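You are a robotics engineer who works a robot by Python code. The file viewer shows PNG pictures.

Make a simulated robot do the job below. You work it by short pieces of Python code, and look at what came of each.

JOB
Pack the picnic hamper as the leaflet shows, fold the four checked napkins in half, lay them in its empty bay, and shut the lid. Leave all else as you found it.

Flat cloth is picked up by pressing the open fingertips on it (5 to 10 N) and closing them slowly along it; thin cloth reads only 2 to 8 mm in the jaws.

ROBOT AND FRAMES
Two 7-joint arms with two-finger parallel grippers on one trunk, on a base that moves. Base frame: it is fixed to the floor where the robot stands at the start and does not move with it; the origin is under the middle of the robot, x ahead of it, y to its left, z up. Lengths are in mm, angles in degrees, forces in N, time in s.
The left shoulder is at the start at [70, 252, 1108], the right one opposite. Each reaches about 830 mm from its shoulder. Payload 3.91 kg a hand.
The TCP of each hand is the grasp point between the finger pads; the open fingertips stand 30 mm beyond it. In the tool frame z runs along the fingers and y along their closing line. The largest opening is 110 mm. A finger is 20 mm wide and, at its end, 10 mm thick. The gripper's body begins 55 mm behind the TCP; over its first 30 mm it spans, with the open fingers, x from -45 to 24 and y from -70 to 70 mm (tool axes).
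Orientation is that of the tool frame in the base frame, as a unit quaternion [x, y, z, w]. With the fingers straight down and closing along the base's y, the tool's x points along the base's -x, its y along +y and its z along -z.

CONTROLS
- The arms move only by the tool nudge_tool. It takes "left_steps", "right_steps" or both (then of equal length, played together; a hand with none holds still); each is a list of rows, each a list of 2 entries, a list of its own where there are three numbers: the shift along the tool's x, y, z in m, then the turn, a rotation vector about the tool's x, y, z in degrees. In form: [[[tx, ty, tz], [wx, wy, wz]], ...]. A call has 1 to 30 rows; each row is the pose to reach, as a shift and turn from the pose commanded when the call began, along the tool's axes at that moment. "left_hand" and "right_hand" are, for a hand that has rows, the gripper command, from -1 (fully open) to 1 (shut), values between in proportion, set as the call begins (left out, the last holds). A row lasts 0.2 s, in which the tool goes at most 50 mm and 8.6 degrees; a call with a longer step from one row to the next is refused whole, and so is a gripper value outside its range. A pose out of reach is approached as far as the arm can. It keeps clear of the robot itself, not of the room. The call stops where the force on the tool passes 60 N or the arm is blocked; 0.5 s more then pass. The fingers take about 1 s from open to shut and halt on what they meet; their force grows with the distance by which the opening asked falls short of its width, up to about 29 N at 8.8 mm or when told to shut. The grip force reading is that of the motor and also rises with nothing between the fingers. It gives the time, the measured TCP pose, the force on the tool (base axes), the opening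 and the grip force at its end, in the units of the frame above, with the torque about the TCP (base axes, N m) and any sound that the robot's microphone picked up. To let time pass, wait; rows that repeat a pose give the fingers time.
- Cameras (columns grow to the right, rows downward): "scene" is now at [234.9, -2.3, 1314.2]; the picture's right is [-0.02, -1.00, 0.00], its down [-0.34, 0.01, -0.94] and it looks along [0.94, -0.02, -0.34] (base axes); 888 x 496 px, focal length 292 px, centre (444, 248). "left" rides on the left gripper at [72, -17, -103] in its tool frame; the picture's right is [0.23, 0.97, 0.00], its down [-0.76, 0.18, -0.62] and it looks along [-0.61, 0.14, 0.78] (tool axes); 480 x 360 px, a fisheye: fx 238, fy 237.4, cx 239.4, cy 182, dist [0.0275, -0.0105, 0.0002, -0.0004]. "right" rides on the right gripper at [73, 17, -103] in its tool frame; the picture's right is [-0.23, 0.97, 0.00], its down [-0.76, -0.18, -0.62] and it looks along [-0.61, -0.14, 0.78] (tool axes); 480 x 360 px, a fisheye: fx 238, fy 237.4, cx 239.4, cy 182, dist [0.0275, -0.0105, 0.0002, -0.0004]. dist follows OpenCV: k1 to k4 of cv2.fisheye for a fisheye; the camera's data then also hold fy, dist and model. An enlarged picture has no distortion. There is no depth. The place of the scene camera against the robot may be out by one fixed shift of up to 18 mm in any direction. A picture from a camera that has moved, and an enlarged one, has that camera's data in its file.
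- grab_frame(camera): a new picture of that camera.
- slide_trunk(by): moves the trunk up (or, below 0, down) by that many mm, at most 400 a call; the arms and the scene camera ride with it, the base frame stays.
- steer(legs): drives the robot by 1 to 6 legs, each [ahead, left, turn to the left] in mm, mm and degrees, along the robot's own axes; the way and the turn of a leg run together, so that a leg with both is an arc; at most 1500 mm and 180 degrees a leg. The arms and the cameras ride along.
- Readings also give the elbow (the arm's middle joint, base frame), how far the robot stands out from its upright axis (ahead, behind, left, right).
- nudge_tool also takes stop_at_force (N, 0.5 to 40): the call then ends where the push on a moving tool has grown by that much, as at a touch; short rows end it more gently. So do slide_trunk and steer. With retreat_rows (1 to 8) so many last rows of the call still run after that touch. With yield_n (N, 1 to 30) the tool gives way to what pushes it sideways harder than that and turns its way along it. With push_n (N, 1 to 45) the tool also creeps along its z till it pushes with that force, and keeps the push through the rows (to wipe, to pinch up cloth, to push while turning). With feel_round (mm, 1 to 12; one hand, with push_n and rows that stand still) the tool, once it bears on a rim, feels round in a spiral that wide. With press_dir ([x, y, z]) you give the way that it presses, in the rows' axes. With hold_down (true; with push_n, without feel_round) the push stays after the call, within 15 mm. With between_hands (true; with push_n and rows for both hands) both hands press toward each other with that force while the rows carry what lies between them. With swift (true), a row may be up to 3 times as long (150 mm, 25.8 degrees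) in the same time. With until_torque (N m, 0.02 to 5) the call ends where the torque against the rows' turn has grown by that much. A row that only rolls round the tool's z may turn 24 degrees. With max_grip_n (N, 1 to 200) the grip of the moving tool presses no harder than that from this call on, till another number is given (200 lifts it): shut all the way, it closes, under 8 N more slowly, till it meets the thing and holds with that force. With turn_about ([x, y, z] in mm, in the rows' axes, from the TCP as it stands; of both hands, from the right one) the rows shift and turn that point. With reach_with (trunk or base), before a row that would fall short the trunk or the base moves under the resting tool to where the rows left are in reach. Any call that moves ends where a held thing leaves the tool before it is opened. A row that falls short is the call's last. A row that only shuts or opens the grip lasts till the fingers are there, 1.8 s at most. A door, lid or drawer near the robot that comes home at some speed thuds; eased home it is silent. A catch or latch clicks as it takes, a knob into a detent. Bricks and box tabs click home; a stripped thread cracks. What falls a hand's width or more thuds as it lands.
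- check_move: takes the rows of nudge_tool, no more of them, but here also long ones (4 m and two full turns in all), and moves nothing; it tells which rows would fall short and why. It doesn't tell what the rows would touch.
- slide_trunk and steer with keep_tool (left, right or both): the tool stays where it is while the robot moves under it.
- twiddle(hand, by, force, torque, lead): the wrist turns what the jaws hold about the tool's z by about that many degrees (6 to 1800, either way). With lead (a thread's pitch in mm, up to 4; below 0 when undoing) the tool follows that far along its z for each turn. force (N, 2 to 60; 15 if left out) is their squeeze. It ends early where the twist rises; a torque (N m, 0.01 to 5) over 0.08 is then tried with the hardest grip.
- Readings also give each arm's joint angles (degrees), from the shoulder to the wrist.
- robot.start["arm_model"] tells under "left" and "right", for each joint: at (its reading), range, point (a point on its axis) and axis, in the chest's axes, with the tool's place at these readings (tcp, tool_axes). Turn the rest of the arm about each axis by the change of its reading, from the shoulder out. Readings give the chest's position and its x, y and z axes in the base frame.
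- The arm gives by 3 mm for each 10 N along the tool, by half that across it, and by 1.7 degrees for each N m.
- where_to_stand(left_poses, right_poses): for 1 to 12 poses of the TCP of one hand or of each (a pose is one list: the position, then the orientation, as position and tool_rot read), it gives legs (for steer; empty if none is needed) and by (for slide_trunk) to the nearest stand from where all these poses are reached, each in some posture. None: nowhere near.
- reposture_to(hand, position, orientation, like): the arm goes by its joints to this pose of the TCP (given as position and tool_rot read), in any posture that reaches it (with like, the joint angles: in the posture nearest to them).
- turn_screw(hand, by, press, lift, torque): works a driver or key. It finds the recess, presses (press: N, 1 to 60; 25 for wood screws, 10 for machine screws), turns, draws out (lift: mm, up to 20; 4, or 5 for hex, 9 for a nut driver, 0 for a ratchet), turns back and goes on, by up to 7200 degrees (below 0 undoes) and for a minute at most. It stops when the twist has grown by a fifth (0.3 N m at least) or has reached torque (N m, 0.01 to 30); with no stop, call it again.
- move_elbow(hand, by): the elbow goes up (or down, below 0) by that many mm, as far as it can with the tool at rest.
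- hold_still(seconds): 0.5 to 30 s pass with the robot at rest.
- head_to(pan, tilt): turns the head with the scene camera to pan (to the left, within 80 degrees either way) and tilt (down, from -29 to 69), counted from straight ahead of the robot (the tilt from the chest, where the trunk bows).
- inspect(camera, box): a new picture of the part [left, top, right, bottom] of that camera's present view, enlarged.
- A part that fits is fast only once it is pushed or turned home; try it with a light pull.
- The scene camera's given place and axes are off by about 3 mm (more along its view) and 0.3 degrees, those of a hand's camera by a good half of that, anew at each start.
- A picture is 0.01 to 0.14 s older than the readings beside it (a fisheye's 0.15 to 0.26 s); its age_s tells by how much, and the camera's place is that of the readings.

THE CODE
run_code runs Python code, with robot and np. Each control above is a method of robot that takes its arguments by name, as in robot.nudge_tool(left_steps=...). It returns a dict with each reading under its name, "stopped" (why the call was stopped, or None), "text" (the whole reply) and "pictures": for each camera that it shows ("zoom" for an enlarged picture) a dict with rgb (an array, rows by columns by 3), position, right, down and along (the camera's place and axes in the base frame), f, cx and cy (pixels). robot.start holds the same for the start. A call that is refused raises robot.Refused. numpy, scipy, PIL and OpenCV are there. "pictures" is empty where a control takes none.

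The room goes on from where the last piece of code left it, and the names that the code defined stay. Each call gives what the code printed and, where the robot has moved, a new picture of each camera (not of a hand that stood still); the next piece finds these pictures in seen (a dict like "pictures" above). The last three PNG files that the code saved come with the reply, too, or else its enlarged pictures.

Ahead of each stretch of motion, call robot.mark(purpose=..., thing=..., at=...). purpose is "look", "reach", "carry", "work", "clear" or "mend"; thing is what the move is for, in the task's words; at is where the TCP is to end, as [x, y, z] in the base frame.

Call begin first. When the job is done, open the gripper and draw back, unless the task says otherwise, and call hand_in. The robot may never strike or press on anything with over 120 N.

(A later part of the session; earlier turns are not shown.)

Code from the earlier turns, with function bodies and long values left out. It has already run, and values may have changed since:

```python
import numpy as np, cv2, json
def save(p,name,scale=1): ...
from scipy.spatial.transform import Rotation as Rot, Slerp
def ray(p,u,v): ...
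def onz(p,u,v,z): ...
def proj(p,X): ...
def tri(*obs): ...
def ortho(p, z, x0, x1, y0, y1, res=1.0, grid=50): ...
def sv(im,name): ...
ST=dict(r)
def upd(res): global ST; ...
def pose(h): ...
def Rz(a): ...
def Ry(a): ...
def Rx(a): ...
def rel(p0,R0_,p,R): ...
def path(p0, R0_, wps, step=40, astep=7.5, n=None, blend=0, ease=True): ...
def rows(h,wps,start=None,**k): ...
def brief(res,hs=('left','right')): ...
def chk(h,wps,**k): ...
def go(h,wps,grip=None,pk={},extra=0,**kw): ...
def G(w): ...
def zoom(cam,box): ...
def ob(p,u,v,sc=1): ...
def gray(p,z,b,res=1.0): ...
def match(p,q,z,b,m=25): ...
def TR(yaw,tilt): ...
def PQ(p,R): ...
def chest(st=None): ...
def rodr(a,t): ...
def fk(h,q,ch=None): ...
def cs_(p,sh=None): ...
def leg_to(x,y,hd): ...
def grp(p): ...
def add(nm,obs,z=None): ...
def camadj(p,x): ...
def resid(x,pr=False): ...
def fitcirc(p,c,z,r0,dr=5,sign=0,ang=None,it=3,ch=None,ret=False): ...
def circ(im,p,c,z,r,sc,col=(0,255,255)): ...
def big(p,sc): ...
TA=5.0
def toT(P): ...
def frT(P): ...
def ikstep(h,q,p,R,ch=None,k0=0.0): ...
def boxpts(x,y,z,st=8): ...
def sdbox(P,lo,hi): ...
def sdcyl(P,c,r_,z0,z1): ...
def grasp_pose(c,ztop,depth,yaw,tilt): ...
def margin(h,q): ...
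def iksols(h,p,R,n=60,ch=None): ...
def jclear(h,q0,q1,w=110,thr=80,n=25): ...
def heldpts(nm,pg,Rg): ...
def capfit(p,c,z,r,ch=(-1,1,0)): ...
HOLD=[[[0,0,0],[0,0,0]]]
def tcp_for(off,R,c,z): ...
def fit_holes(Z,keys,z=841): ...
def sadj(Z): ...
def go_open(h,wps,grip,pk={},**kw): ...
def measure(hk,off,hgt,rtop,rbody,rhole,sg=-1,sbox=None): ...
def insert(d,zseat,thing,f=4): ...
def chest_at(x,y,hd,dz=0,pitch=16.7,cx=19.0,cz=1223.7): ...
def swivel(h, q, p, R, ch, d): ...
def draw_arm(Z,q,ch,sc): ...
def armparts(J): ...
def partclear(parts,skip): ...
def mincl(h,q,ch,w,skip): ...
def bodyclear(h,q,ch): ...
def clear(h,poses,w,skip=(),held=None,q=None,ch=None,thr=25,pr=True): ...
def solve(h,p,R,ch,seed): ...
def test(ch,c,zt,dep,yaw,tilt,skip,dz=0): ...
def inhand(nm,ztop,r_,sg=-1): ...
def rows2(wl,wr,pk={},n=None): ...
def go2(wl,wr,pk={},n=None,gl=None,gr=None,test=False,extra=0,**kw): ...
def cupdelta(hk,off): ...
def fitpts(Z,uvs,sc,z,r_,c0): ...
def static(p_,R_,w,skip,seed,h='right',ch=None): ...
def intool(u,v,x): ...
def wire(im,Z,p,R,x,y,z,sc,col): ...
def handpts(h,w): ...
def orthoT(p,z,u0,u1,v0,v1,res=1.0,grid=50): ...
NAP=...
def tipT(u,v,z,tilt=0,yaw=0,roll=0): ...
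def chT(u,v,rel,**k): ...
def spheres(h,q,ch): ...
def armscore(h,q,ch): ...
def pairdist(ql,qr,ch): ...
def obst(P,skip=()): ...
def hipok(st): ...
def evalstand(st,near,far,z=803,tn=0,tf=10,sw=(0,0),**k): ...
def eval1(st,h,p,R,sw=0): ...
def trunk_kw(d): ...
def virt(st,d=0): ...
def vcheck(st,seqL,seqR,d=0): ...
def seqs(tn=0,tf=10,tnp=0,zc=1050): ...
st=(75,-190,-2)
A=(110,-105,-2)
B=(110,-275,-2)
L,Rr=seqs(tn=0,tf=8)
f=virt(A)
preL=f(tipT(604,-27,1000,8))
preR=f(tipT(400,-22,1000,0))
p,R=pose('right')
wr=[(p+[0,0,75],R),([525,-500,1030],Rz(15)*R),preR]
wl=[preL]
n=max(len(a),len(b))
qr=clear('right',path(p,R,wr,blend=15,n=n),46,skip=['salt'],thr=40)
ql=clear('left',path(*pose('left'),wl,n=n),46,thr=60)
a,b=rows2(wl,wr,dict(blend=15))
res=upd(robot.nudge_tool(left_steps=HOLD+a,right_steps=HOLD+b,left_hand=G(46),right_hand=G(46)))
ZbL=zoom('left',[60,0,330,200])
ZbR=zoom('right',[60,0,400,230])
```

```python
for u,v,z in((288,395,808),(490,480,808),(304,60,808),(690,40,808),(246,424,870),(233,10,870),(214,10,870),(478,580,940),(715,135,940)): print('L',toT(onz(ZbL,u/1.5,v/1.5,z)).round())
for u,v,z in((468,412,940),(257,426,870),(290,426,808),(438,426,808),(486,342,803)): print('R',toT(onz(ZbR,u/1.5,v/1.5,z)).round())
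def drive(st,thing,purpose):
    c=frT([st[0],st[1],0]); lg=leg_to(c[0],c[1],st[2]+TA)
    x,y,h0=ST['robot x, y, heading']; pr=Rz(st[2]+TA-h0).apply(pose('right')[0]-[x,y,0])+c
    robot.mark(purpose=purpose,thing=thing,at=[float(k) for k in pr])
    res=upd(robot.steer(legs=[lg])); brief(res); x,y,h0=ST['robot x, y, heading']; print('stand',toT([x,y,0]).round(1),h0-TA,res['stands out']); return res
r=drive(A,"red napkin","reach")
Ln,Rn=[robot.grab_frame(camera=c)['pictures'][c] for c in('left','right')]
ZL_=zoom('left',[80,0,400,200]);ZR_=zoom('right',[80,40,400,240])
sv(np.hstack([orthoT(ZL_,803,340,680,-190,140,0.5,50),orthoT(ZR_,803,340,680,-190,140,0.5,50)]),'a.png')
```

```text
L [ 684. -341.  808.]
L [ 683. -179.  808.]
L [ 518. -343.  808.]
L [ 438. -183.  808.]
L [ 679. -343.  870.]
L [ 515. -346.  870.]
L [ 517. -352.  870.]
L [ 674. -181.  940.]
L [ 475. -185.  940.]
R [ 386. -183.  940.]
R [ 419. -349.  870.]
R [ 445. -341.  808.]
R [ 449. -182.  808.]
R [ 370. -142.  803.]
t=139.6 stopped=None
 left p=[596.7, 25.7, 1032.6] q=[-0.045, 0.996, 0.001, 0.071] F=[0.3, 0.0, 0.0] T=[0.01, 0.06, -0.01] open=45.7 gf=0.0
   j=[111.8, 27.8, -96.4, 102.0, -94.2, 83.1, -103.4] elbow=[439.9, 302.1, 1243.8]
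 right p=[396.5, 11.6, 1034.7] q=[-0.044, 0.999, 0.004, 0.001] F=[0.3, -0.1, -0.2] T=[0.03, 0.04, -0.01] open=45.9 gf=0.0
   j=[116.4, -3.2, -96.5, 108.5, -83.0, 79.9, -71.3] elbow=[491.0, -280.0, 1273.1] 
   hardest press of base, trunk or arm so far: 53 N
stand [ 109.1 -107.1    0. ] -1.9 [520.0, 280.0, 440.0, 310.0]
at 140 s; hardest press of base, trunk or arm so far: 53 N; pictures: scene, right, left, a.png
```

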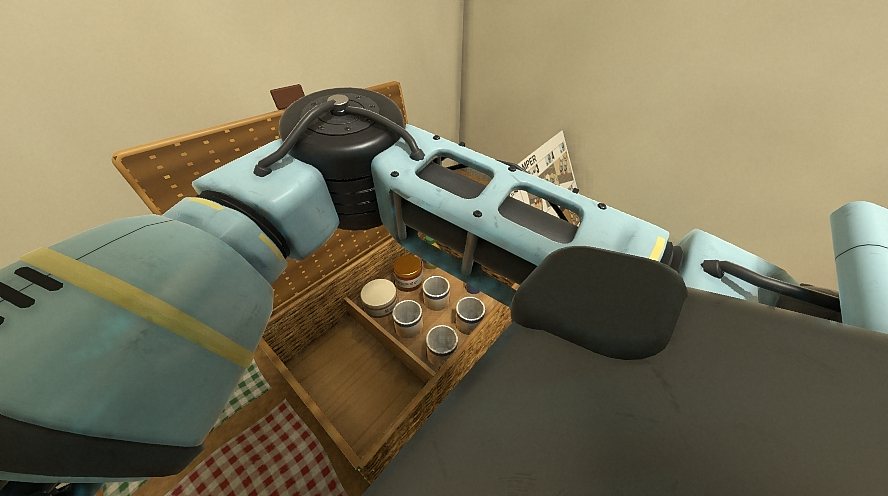

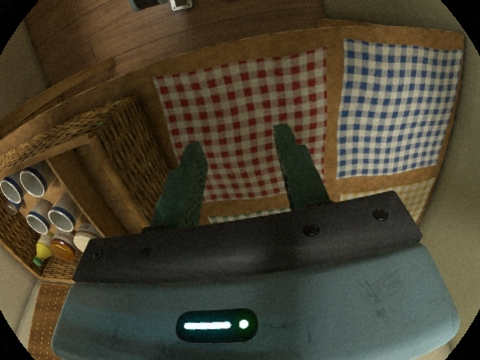

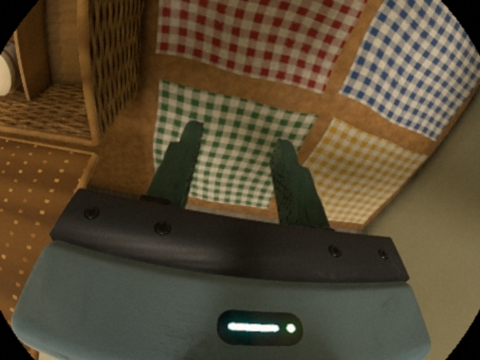

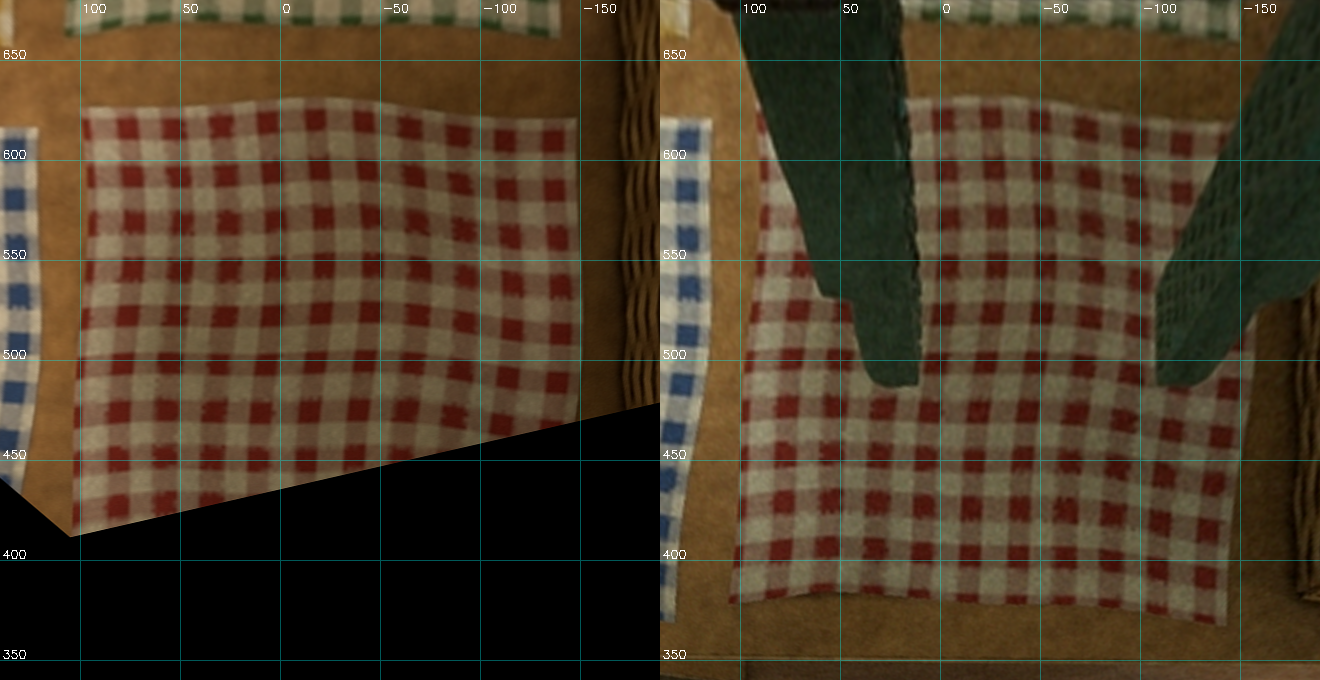

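```python
PL=(611,-25);PR=(400,-20.5)
wl=[tipT(*PL,810,8)];wr=[tipT(*PR,810,0)]
ql=clear('left',path(*pose('left'),wl),46,thr=60);qr=clear('right',path(*pose('right'),wr),46,thr=60);print(pairdist(ql,qr,chest()))
if go2(wl,wr,test=True):
    robot.mark(purpose="reach",thing="red napkin, both ends of its midline",at=list(wr[0][0]))
    go2(wl,wr,dict(step=42))
    res=upd(robot.nudge_tool(left_steps=HOLD*5,right_steps=HOLD*5,push_n=7)); brief(res)
    for h in('left','right'): p,R=pose(h); print(h,'tip',toT(p+R.apply([0,0,30])).round(1))
    sv(np.hstack([big(zoom('left',[140,60,340,220]),1.3),big(zoom('right',[140,60,340,220]),1.3)]),'a.png')
```

```text
6 rows; ik err 0.2 margin 34 (6, 0) q [94, 23, -106, 89, -110, 67, -105] elbow [442.0, 277.0, 1143.0] {'fing/table': (7, 5), 'elbow/walls': (53, 0)}
6 rows; ik err 0.1 margin 15 (2, 5) q [98, -8, -117, 97, -102, 66, -72] elbow [483.0, -253.0, 1160.0] {'fing/table': (8, 5)}
46.61951063810042
6 every row is in reach
t=141.2 stopped=None
 left p=[607.0, 27.6, 839.6] q=[-0.044, 0.996, 0.004, 0.071] F=[0.4, 0.0, -0.1] T=[-0.01, 0.05, 0.01] open=45.7 gf=0.1
   j=[93.5, 23.0, -105.4, 89.3, -111.0, 67.6, -104.8] elbow=[441.1, 275.9, 1140.2]
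 right p=[400.3, 13.7, 839.5] q=[-0.043, 0.999, 0.001, 0.001] F=[0.1, 0.1, 0.0] T=[-0.01, 0.01, -0.01] open=45.9 gf=0.0
   j=[97.7, -8.2, -116.2, 97.1, -102.7, 66.6, -71.8] elbow=[482.9, -255.9, 1157.1] 
   left joints allow a turn about the tool's z of: [70.0, -310.0] | right joints allow a turn about the tool's z of: [280.0, -100.0] | hardest press of base, trunk or arm so far: 53 N
t=142.3 stopped=None
 left p=[608.3, 26.9, 831.7] q=[-0.045, 0.996, 0.006, 0.072] F=[-1.1, 0.9, 9.4] T=[0.26, 0.11, 0.01] open=45.7 gf=0.2
   j=[92.6, 22.4, -105.7, 87.8, -111.5, 66.9, -105.2] elbow=[441.1, 273.2, 1135.1]
 right p=[400.1, 13.9, 834.2] q=[-0.043, 0.999, 0.002, 0.001] F=[1.7, -2.0, 8.0] T=[0.03, 0.06, 0.0] open=45.9 gf=0.1
   j=[97.0, -8.3, -116.6, 96.4, -103.2, 66.3, -72.0] elbow=[482.0, -254.8, 1153.0] 
   left joints allow a turn about the tool's z of: [70.0, -310.0] | right joints allow a turn about the tool's z of: [280.0, -100.0] | hardest press of base, trunk or arm so far: 53 N
left tip [612.7 -26.  802. ]
right tip [399.9 -20.9 804.2]
at 142 s; hardest press of base, trunk or arm so far: 53 N; pictures: scene, right, left, a.png
```

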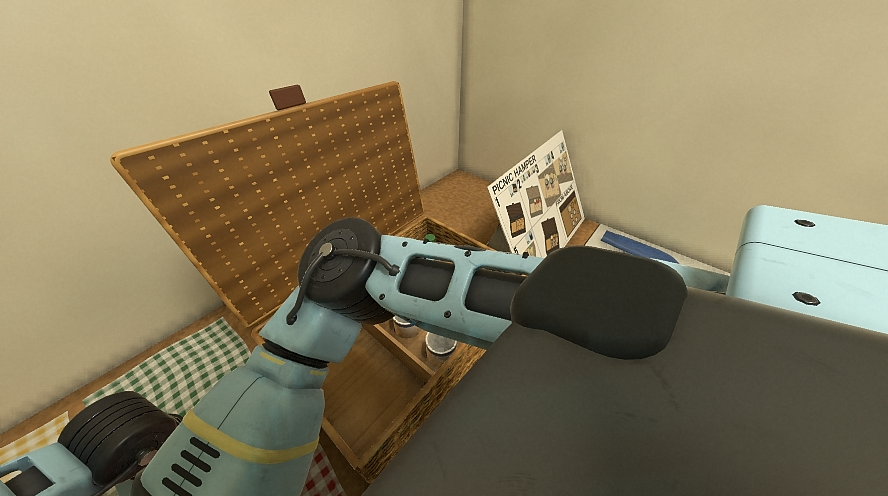

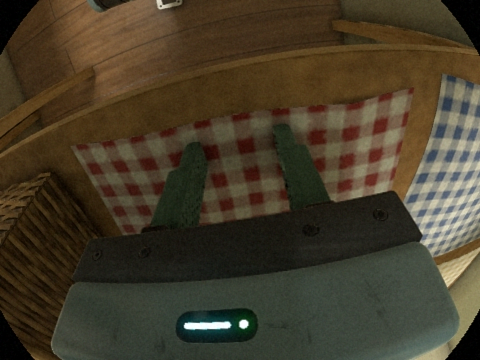

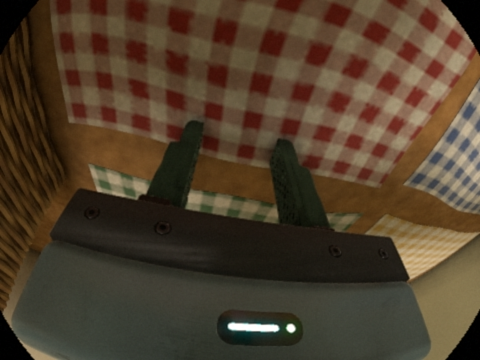

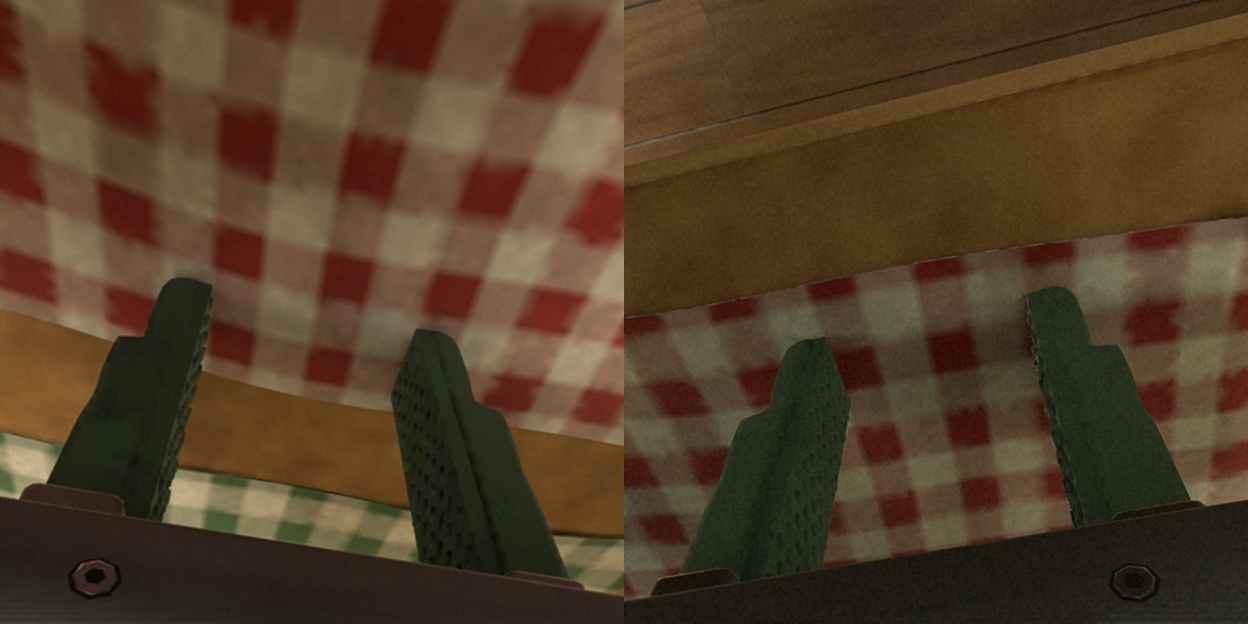

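```python
robot.mark(purpose="work",thing="red napkin, pinch",at=list(ST['right_position']))
res=upd(robot.nudge_tool(left_steps=[[[0,0,0],[-0.8,0,0]]]*3,right_steps=HOLD*3,push_n=7)); brief(res)
```

```text
t=143.1 stopped=None
 left p=[608.4, 27.0, 831.7] q=[-0.045, 0.997, 0.008, 0.069] F=[-0.2, -1.1, 6.4] T=[-0.02, 0.04, 0.01] open=45.7 gf=0.6
   j=[92.7, 22.2, -105.6, 87.5, -111.0, 67.2, -105.4] elbow=[442.1, 272.2, 1135.1]
 right p=[400.2, 13.7, 834.2] q=[-0.043, 0.999, 0.002, 0.0] F=[0.4, 0.0, 5.5] T=[0.03, 0.06, -0.01] open=45.9 gf=0.0
   j=[97.1, -8.3, -116.6, 96.5, -103.2, 66.2, -72.0] elbow=[482.0, -254.8, 1153.0] 
   left joints allow a turn about the tool's z of: [70.0, -310.0] | right joints allow a turn about the tool's z of: [280.0, -100.0] | hardest press of base, trunk or arm so far: 53 N
at 143 s; hardest press of base, trunk or arm so far: 53 N; pictures: scene
```

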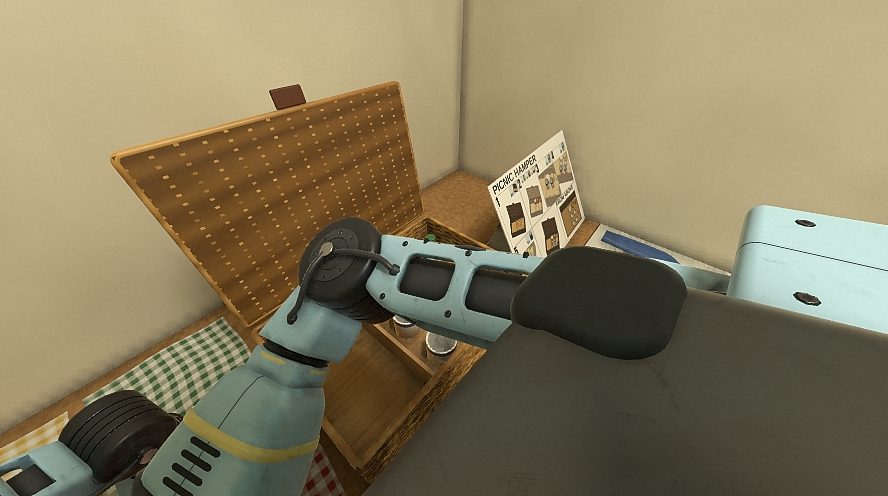

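```python
res=upd(robot.nudge_tool(left_steps=HOLD*9,right_steps=HOLD*9,push_n=7,left_hand=1,right_hand=1,max_grip_n=7.5)); brief(res)
def handzoom(box=[90,20,390,230],nm='a.png'):
    sv(np.hstack([big(zoom('left',box),1.5),big(zoom('right',box),1.5)]),nm)
handzoom()
```

```text
t=148.1 stopped=None
 left p=[608.3, 27.2, 831.8] q=[-0.044, 0.996, 0.012, 0.071] F=[-0.8, 0.3, 5.6] T=[0.1, 0.01, 0.02] open=2.3 gf=9.9
   j=[92.8, 22.0, -105.8, 87.6, -111.4, 67.6, -105.1] elbow=[441.9, 271.0, 1136.0]
 right p=[399.9, 13.7, 834.2] q=[-0.045, 0.999, 0.001, -0.001] F=[0.0, -0.5, 7.8] T=[0.0, 0.07, -0.01] open=2.2 gf=9.3
   j=[97.1, -8.3, -116.5, 96.4, -103.0, 66.4, -72.4] elbow=[482.0, -254.8, 1153.0] 
   left joints allow a turn about the tool's z of: [70.0, -310.0] | right joints allow a turn about the tool's z of: [280.0, -100.0] | hardest press of base, trunk or arm so far: 53 N
at 148 s; hardest press of base, trunk or arm so far: 53 N; pictures: scene, right, left, a.png
```

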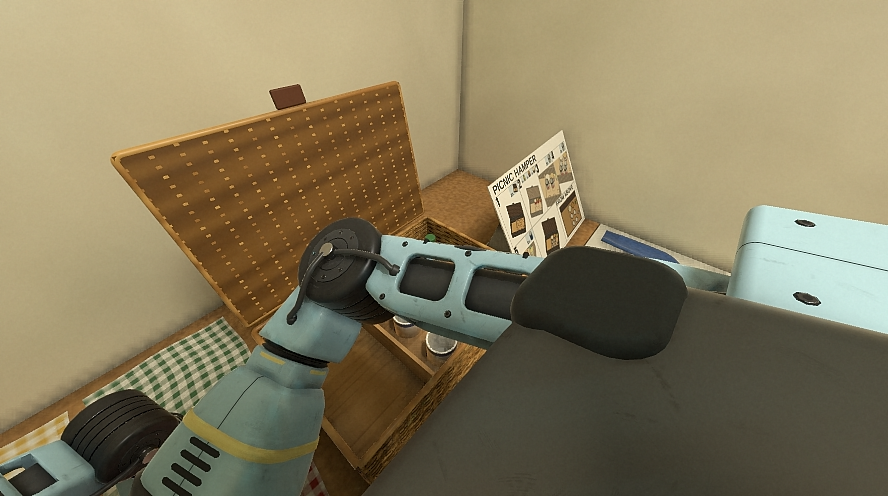

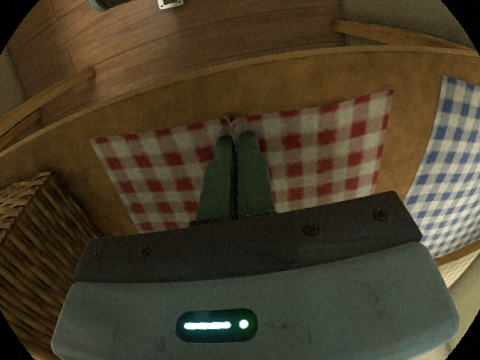

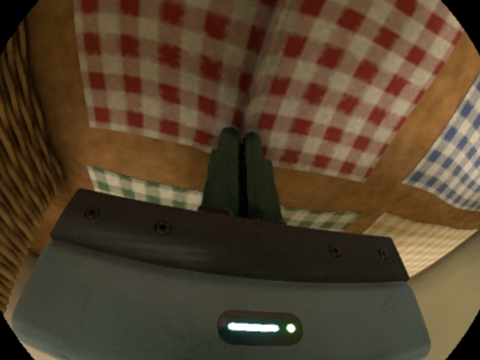

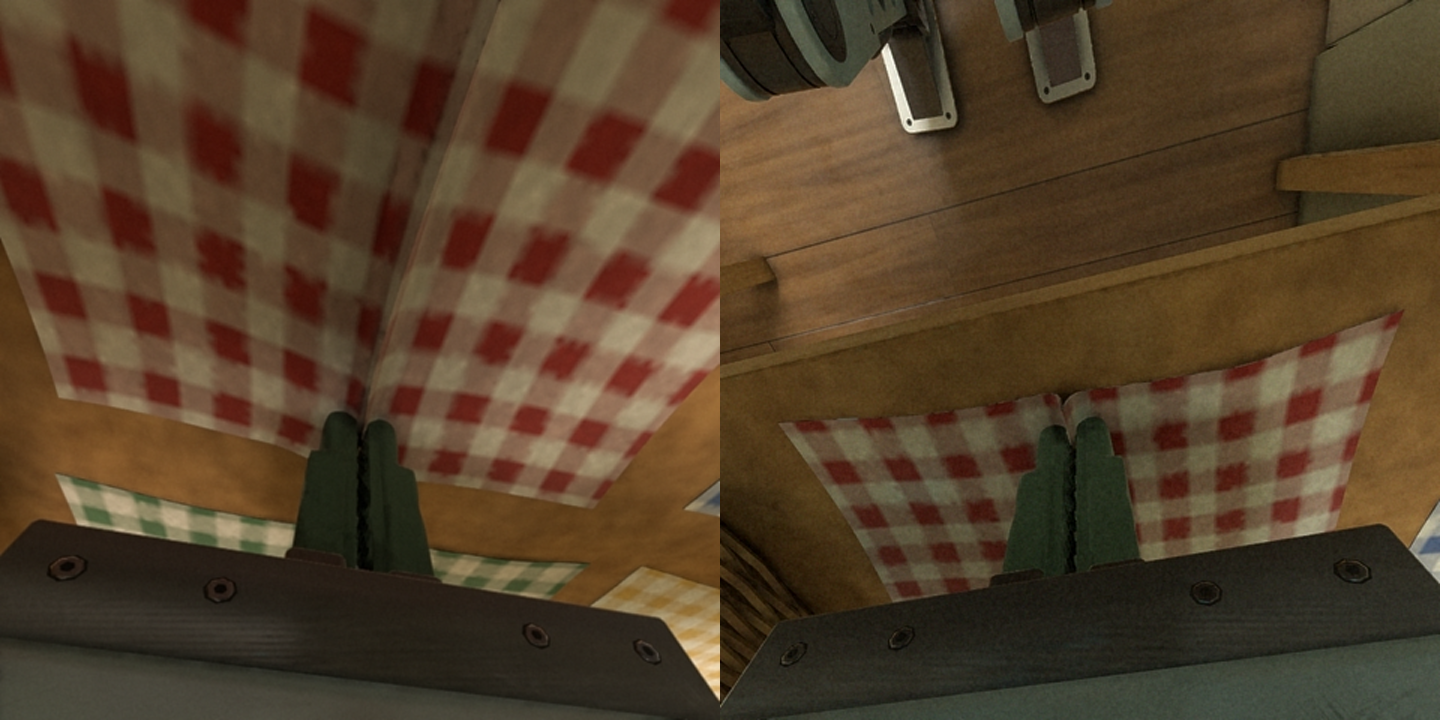

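```python
def both_ortho(z=804,box=(340,680,-190,140),nm='a.png',res=0.5):
    Ln,Rn=[robot.grab_frame(camera=c)['pictures'][c] for c in('left','right')]
    sv(np.hstack([orthoT(Ln,z,*box,res,50),orthoT(Rn,z,*box,res,50)]),nm)
both_ortho()
def tip(h): p,R=pose(h); return toT(p+R.apply([0,0,30]))
print(tip('left'),tip('right'))
def shifted(h,d): p,R=pose(h); return p+frT(d),R
wl=[shifted('left',[0,0,120]),shifted('left',[27,-10,255])];wr=[shifted('right',[0,0,120]),shifted('right',[29,-15,253])]
ql=clear('left',path(*pose('left'),wl),4,thr=60);qr=clear('right',path(*pose('right'),wr),4,thr=60);print(pairdist(ql,qr,chest())); go2(wl,wr,dict(step=30,blend=30),test=True)
```

```text
[612.63365519 -25.38580058 802.11136871] [399.51488221 -21.14323429 804.20012   ]
8 rows; ik err 0.2 margin 26 (6, 7) q [115, 23, -93, 90, -90, 89, -111] elbow [447.0, 276.0, 1266.0] {'fing/table': (21, 0)}
8 rows; ik err 0.2 margin 15 (2, 0) q [120, 0, -91, 104, -77, 85, -79] elbow [489.0, -301.0, 1295.0] {'fing/table': (24, 0)}
45.60811081756765
10 every row is in reach
at 148 s; hardest press of base, trunk or arm so far: 53 N; pictures: scene, a.png
```

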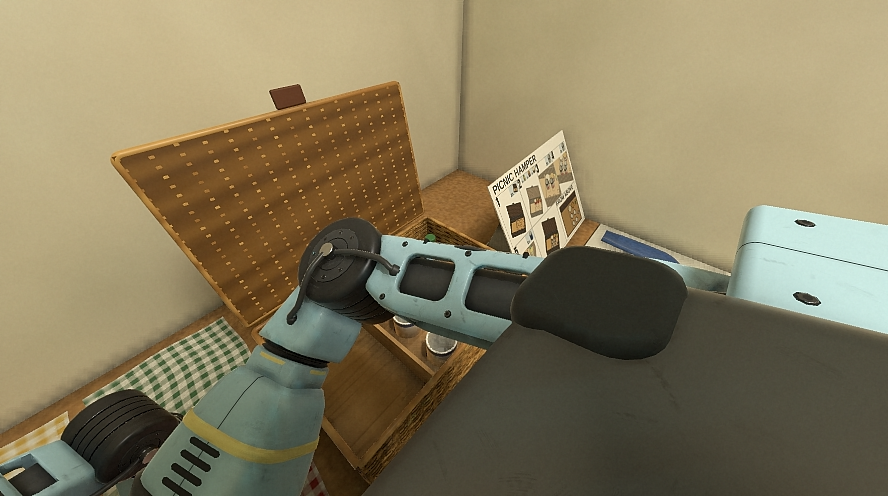

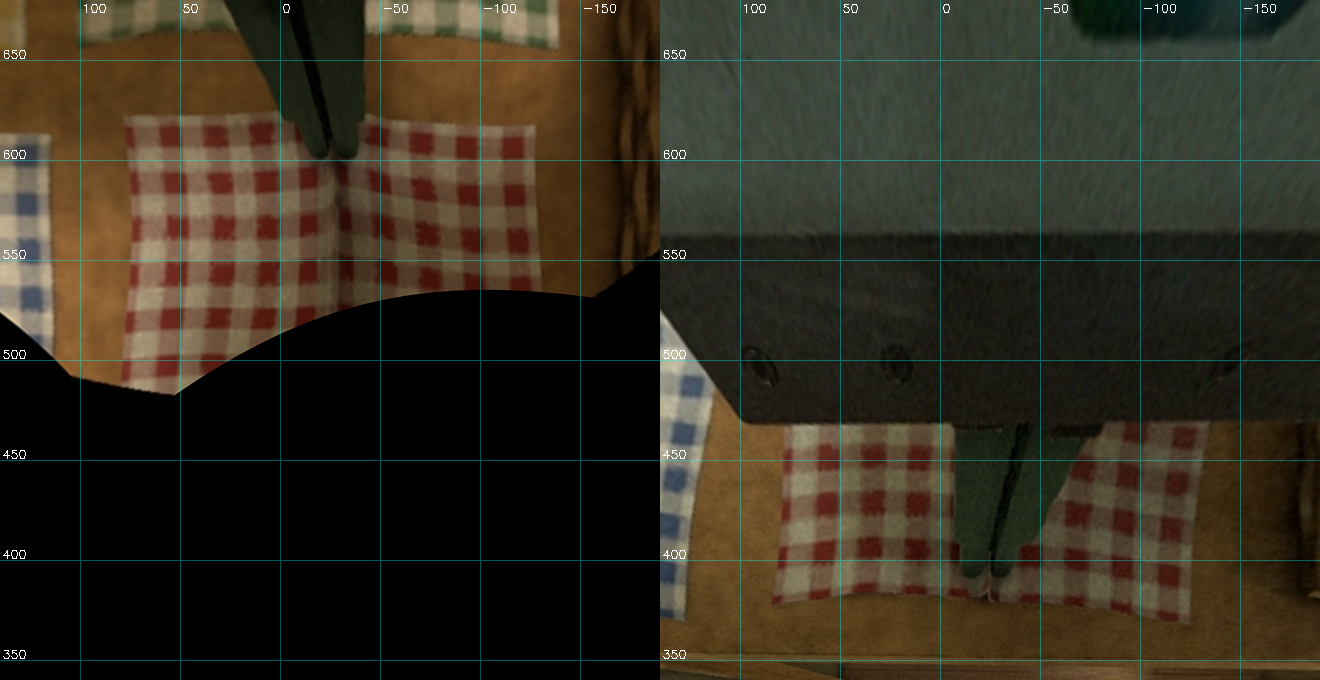

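```python
wl=[shifted('left',[0,0,120]),shifted('left',[27,-8,258])];wr=[shifted('right',[0,0,120]),shifted('right',[28,-12,256])]
robot.mark(purpose="work",thing="red napkin, lift so that it folds in half",at=list(wr[-1][0]))
go2(wl,wr,dict(step=30,blend=30),gl=1,gr=1,max_grip_n=20)
print(tip('left'),tip('right')); handzoom([60,0,420,230])
```

```text
t=150.6 stopped=None
 left p=[636.5, 22.1, 1085.9] q=[-0.046, 0.996, 0.01, 0.07] F=[-0.1, -0.6, -0.5] T=[0.09, 0.0, 0.01] open=2.2 gf=16.7
   j=[114.6, 23.5, -92.3, 90.3, -90.2, 88.8, -111.3] elbow=[447.0, 278.9, 1264.9]
 right p=[428.7, 3.9, 1087.6] q=[-0.044, 0.999, 0.0, 0.002] F=[0.1, 0.2, -0.4] T=[-0.03, 0.01, -0.01] open=2.2 gf=16.7
   j=[119.7, -0.2, -91.6, 104.1, -77.6, 85.2, -78.2] elbow=[489.0, -297.9, 1296.0] 
   left joints allow a turn about the tool's z of: [60.0, -280.0] | right joints allow a turn about the tool's z of: [270.0, -90.0] | hardest press of base, trunk or arm so far: 53 N
[ 640.21643303  -33.03275132 1056.20026063] [ 427.52846554  -33.48369622 1057.60024001]
at 151 s; hardest press of base, trunk or arm so far: 53 N; pictures: scene, right, left, a.png
```

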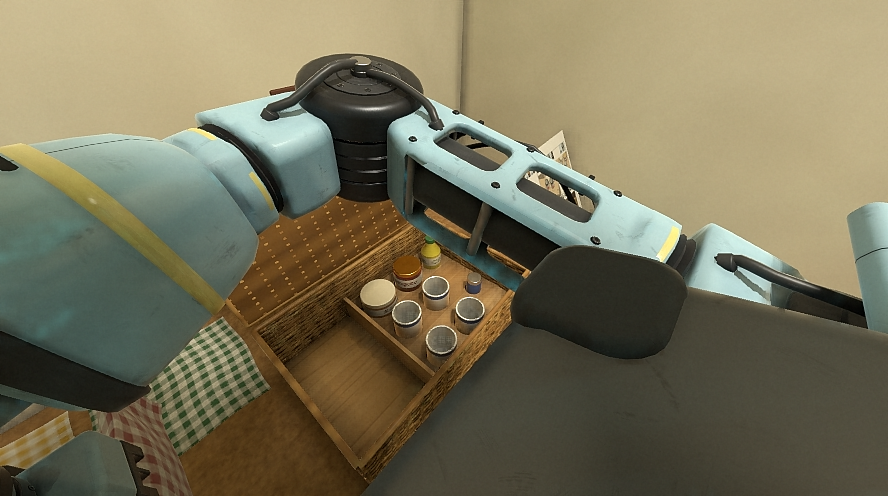

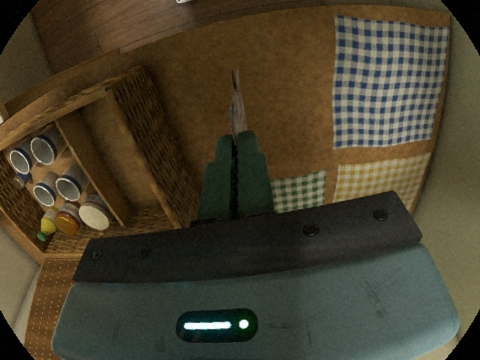

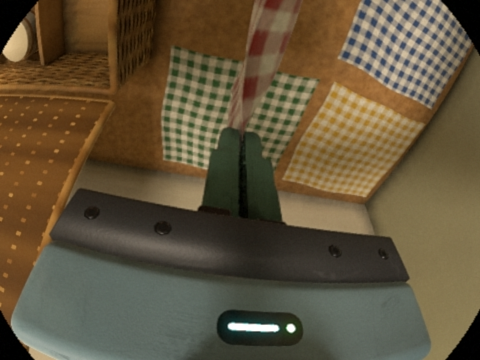

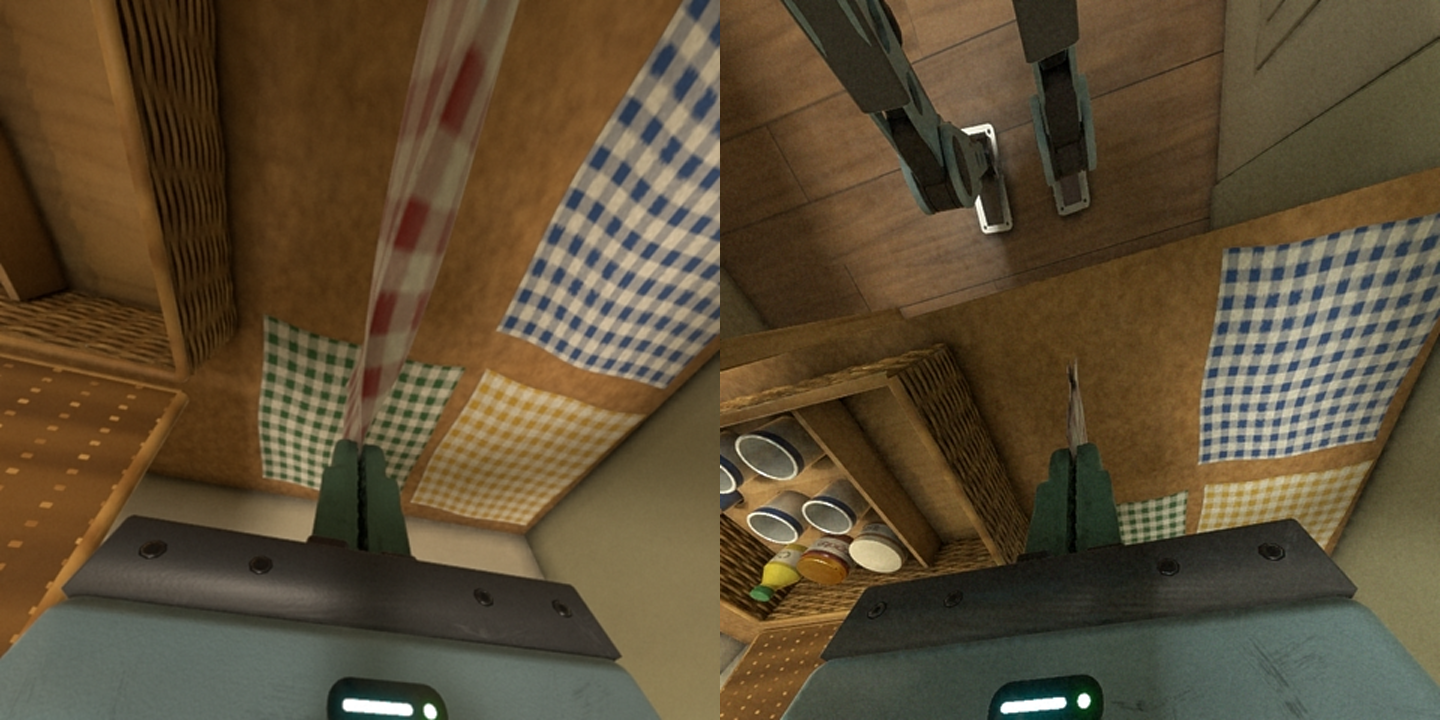

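```python
def onu(p,u,v,U):
    o,d=ray(p,u,v);o=toT(o);d=toT(d);return o+d*(U-o[0])/d[0]
Rn=robot.grab_frame(camera='right')['pictures']['right']
print([onu(Rn,235,69,U).round() for U in(400,405,410)])
r=drive((110,-280,-2),"folded red napkin to the bay","carry")
print(tip('left'),tip('right')); handzoom([60,0,420,230])
Sn=sadj(robot.grab_frame(camera='scene')['pictures']['scene'])
```

```text
[array([400., -31., 962.]), array([405., -32., 937.]), array([410., -34., 912.])]
t=153.3 stopped=None
 left p=[652.6, -151.3, 1086.5] q=[-0.044, 0.997, 0.01, 0.07] F=[0.2, -0.2, -0.3] T=[0.02, 0.03, -0.01] open=2.2 gf=16.6
   j=[114.7, 23.6, -92.3, 90.4, -90.2, 88.8, -111.2] elbow=[464.0, 106.1, 1264.9]
 right p=[444.3, -168.3, 1087.5] q=[-0.043, 0.999, 0.001, 0.003] F=[0.2, -0.4, -0.4] T=[0.05, 0.02, -0.01] open=2.2 gf=16.9
   j=[119.7, -0.3, -91.6, 104.2, -77.7, 85.2, -78.1] elbow=[504.1, -470.0, 1297.0] 
   hardest press of base, trunk or arm so far: 53 N
stand [ 106.7 -284.9    0. ] -2.1 [560.0, 280.0, 420.0, 310.0]
[ 641.13942727 -207.18512417 1056.79971677] [ 428.12348266 -206.33088194 1057.50060008]
at 155 s; hardest press of base, trunk or arm so far: 53 N; pictures: scene, right, left, a.png
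```

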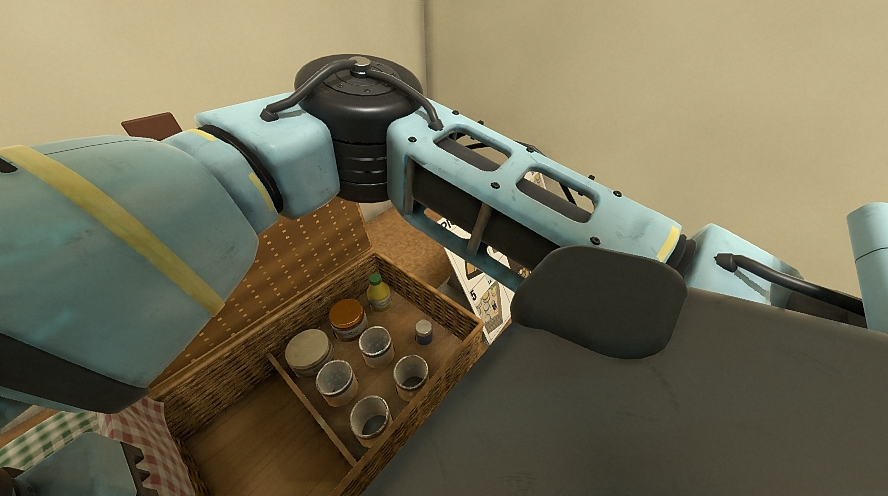

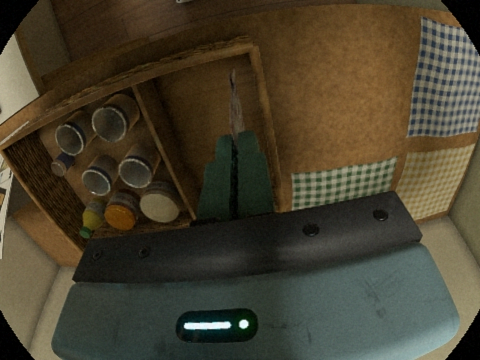

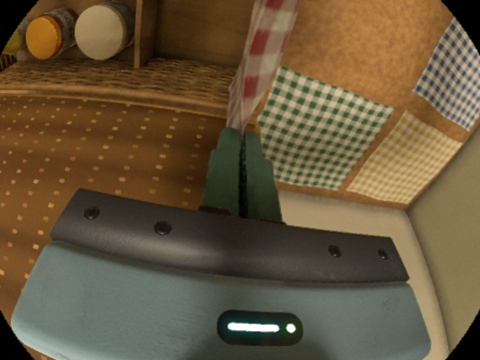

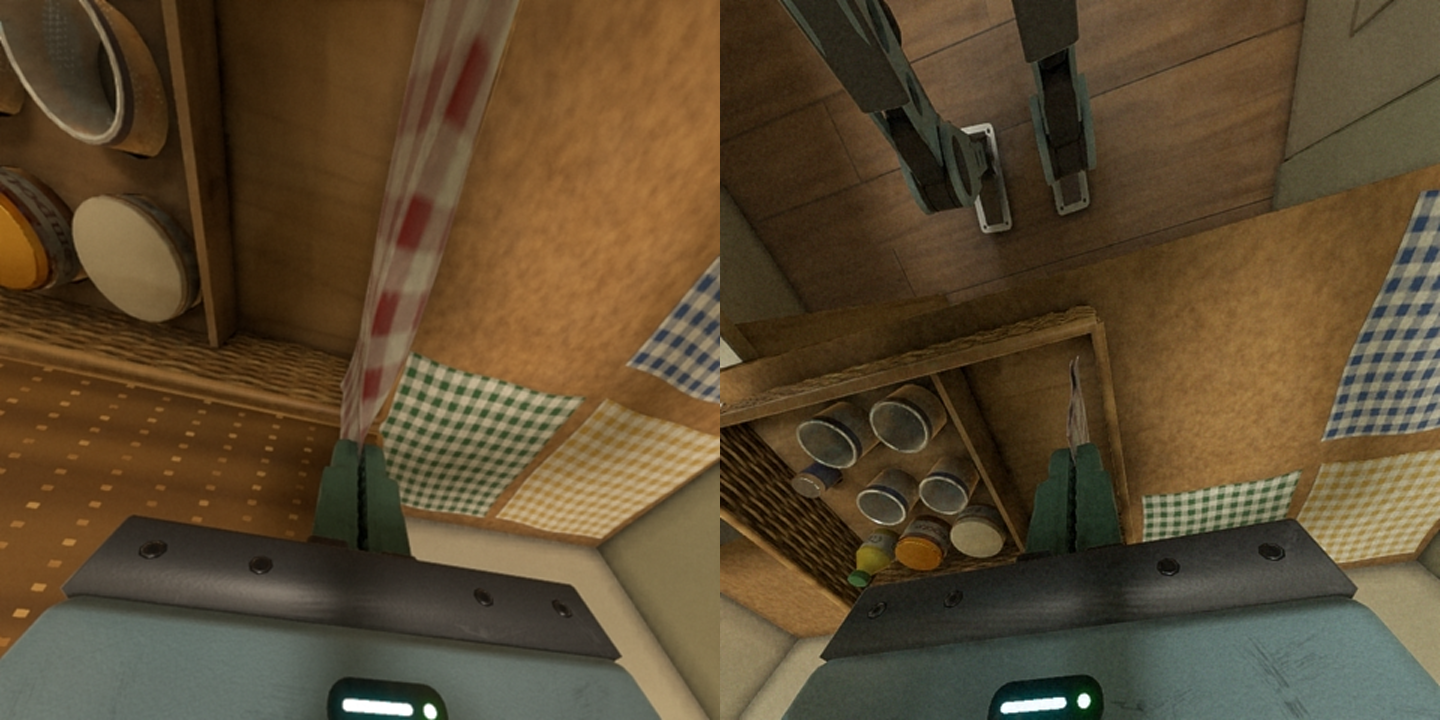

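```python
def onv(p,u,v,V):
    o,d=ray(p,u,v);o=toT(o);d=toT(d);return o+d*(V-o[1])/d[1]
Zs=sadj(zoom('scene',[60,370,260,496])); save(Zs,'a.png',1.3)
print([[onv(Sn,u,v,V).round() for V in(-203,-210)] for u,v in((163,402),(165,428),(194,494))])
Ln,Rn=[robot.grab_frame(camera=c)['pictures'][c] for c in('left','right')]
sv(np.hstack([orthoT(Ln,870,360,720,-420,-140,0.5,50),orthoT(Rn,870,360,720,-420,-140,0.5,50),orthoT(Rn,942,360,720,-420,-140,0.5,50)]),'b.png')
def layplan(v0,v1,zf,Lh=104,uL=None,uR=None):
    tl,tr=tip('left'),tip('right'); uL=uL or tl[0];uR=uR or tr[0]
    pts_=[(v0,zf+Lh+25),(v0-3,zf+Lh+2)]
    for a in np.radians([15,30,45,60,75]): pts_.append((v0+(v1-v0)*np.sin(a),zf+8+(Lh-8)*np.cos(a)))
    pts_.append((v1,zf+10)); out=[]
    for h,u in(('left',uL),('right',uR)):
        R=pose(h)[1]; out.append([(frT([u,v,z])-R.apply([0,0,30]),R) for v,z in pts_])
    return out
wl,wr=layplan(-210,-320,808,uL=641,uR=429)
ql=clear('left',path(*pose('left'),wl,step=15),4,thr=30);qr=clear('right',path(*pose('right'),wr,step=15),4,thr=30);print(pairdist(ql,qr,chest())); go2(wl,wr,dict(step=20),test=True)
clear('left',[wl[-1]],26,q=ql,thr=30);clear('right',[wr[-1]],26,q=qr,thr=30)
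```

```text
[[array([ 715., -203.,  889.]), array([ 694., -210.,  912.])], [array([ 644., -203.,  918.]), array([ 626., -210.,  939.])], [array([ 531., -203.,  914.]), array([ 518., -210.,  936.])]]
21 rows; ik err 0.1 margin 24 (2, 20) q [92, 1, -103, 65, -106, 70, -109] elbow [478.0, -22.0, 1133.0] {'body/hB': (2, 17), 'fing/div': (8, 20), 'fing/floor': (8, 20), 'fing/hL': (9, 9), 'wrist/hB': (9, 20), 'body/lid': (10, 17), 'fing/plate': (13, 20), 'fing/table': (15, 20), 'body/cream': (15, 20), 'wrist/lid': (15, 20), 'fing/hB': (26, 7), 'body/div': (28, 20), 'fing/cream': (29, 20)}
22 rows; ik err 0.1 margin 21 (2, 9) q [101, 13, -118, 113, -108, 65, -77] elbow [512.0, -553.0, 1174.0] {'wrist/hF': (-8, 21), 'cam/hF': (6, 21), 'fing/hL': (9, 9), 'fing/div': (9, 21), 'fing/floor': (9, 21), 'body/cupB': (10, 21), 'body/hF': (13, 18), 'fing/plate': (14, 21), 'fing/table': (16, 21), 'fing/hF': (27, 17)}
48.005387363128904
17 every row is in reach
1 rows; ik err 0.1 margin 24 (2, 0) q [92, 1, -103, 65, -106, 70, -109] elbow [478.0, -22.0, 1133.0] {'fing/div': (-3, 0), 'body/hB': (2, 0), 'fing/plate': (5, 0), 'fing/floor': (7, 0), 'wrist/hB': (9, 0), 'fing/table': (14, 0), 'body/lid': (15, 0), 'body/cream': (15, 0), 'wrist/lid': (15, 0), 'fing/cream': (18, 0), 'fing/hB': (26, 0), 'body/div': (28, 0)}
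1 rows; ik err 0.1 margin 29 (3, 0) q [101, 13, -118, 113, -108, 65, -77] elbow [512.0, -553.0, 1174.0] {'wrist/hF': (-8, 0), 'fing/div': (-2, 0), 'cam/hF': (6, 0), 'fing/plate': (7, 0), 'fing/floor': (9, 0), 'body/cupB': (10, 0), 'body/hF': (13, 0), 'fing/table': (16, 0), 'fing/hF': (27, 0), 'fing/cupB': (28, 0)}
at 155 s; hardest press of base, trunk or arm so far: 53 N; pictures: scene, a.png, b.png
```

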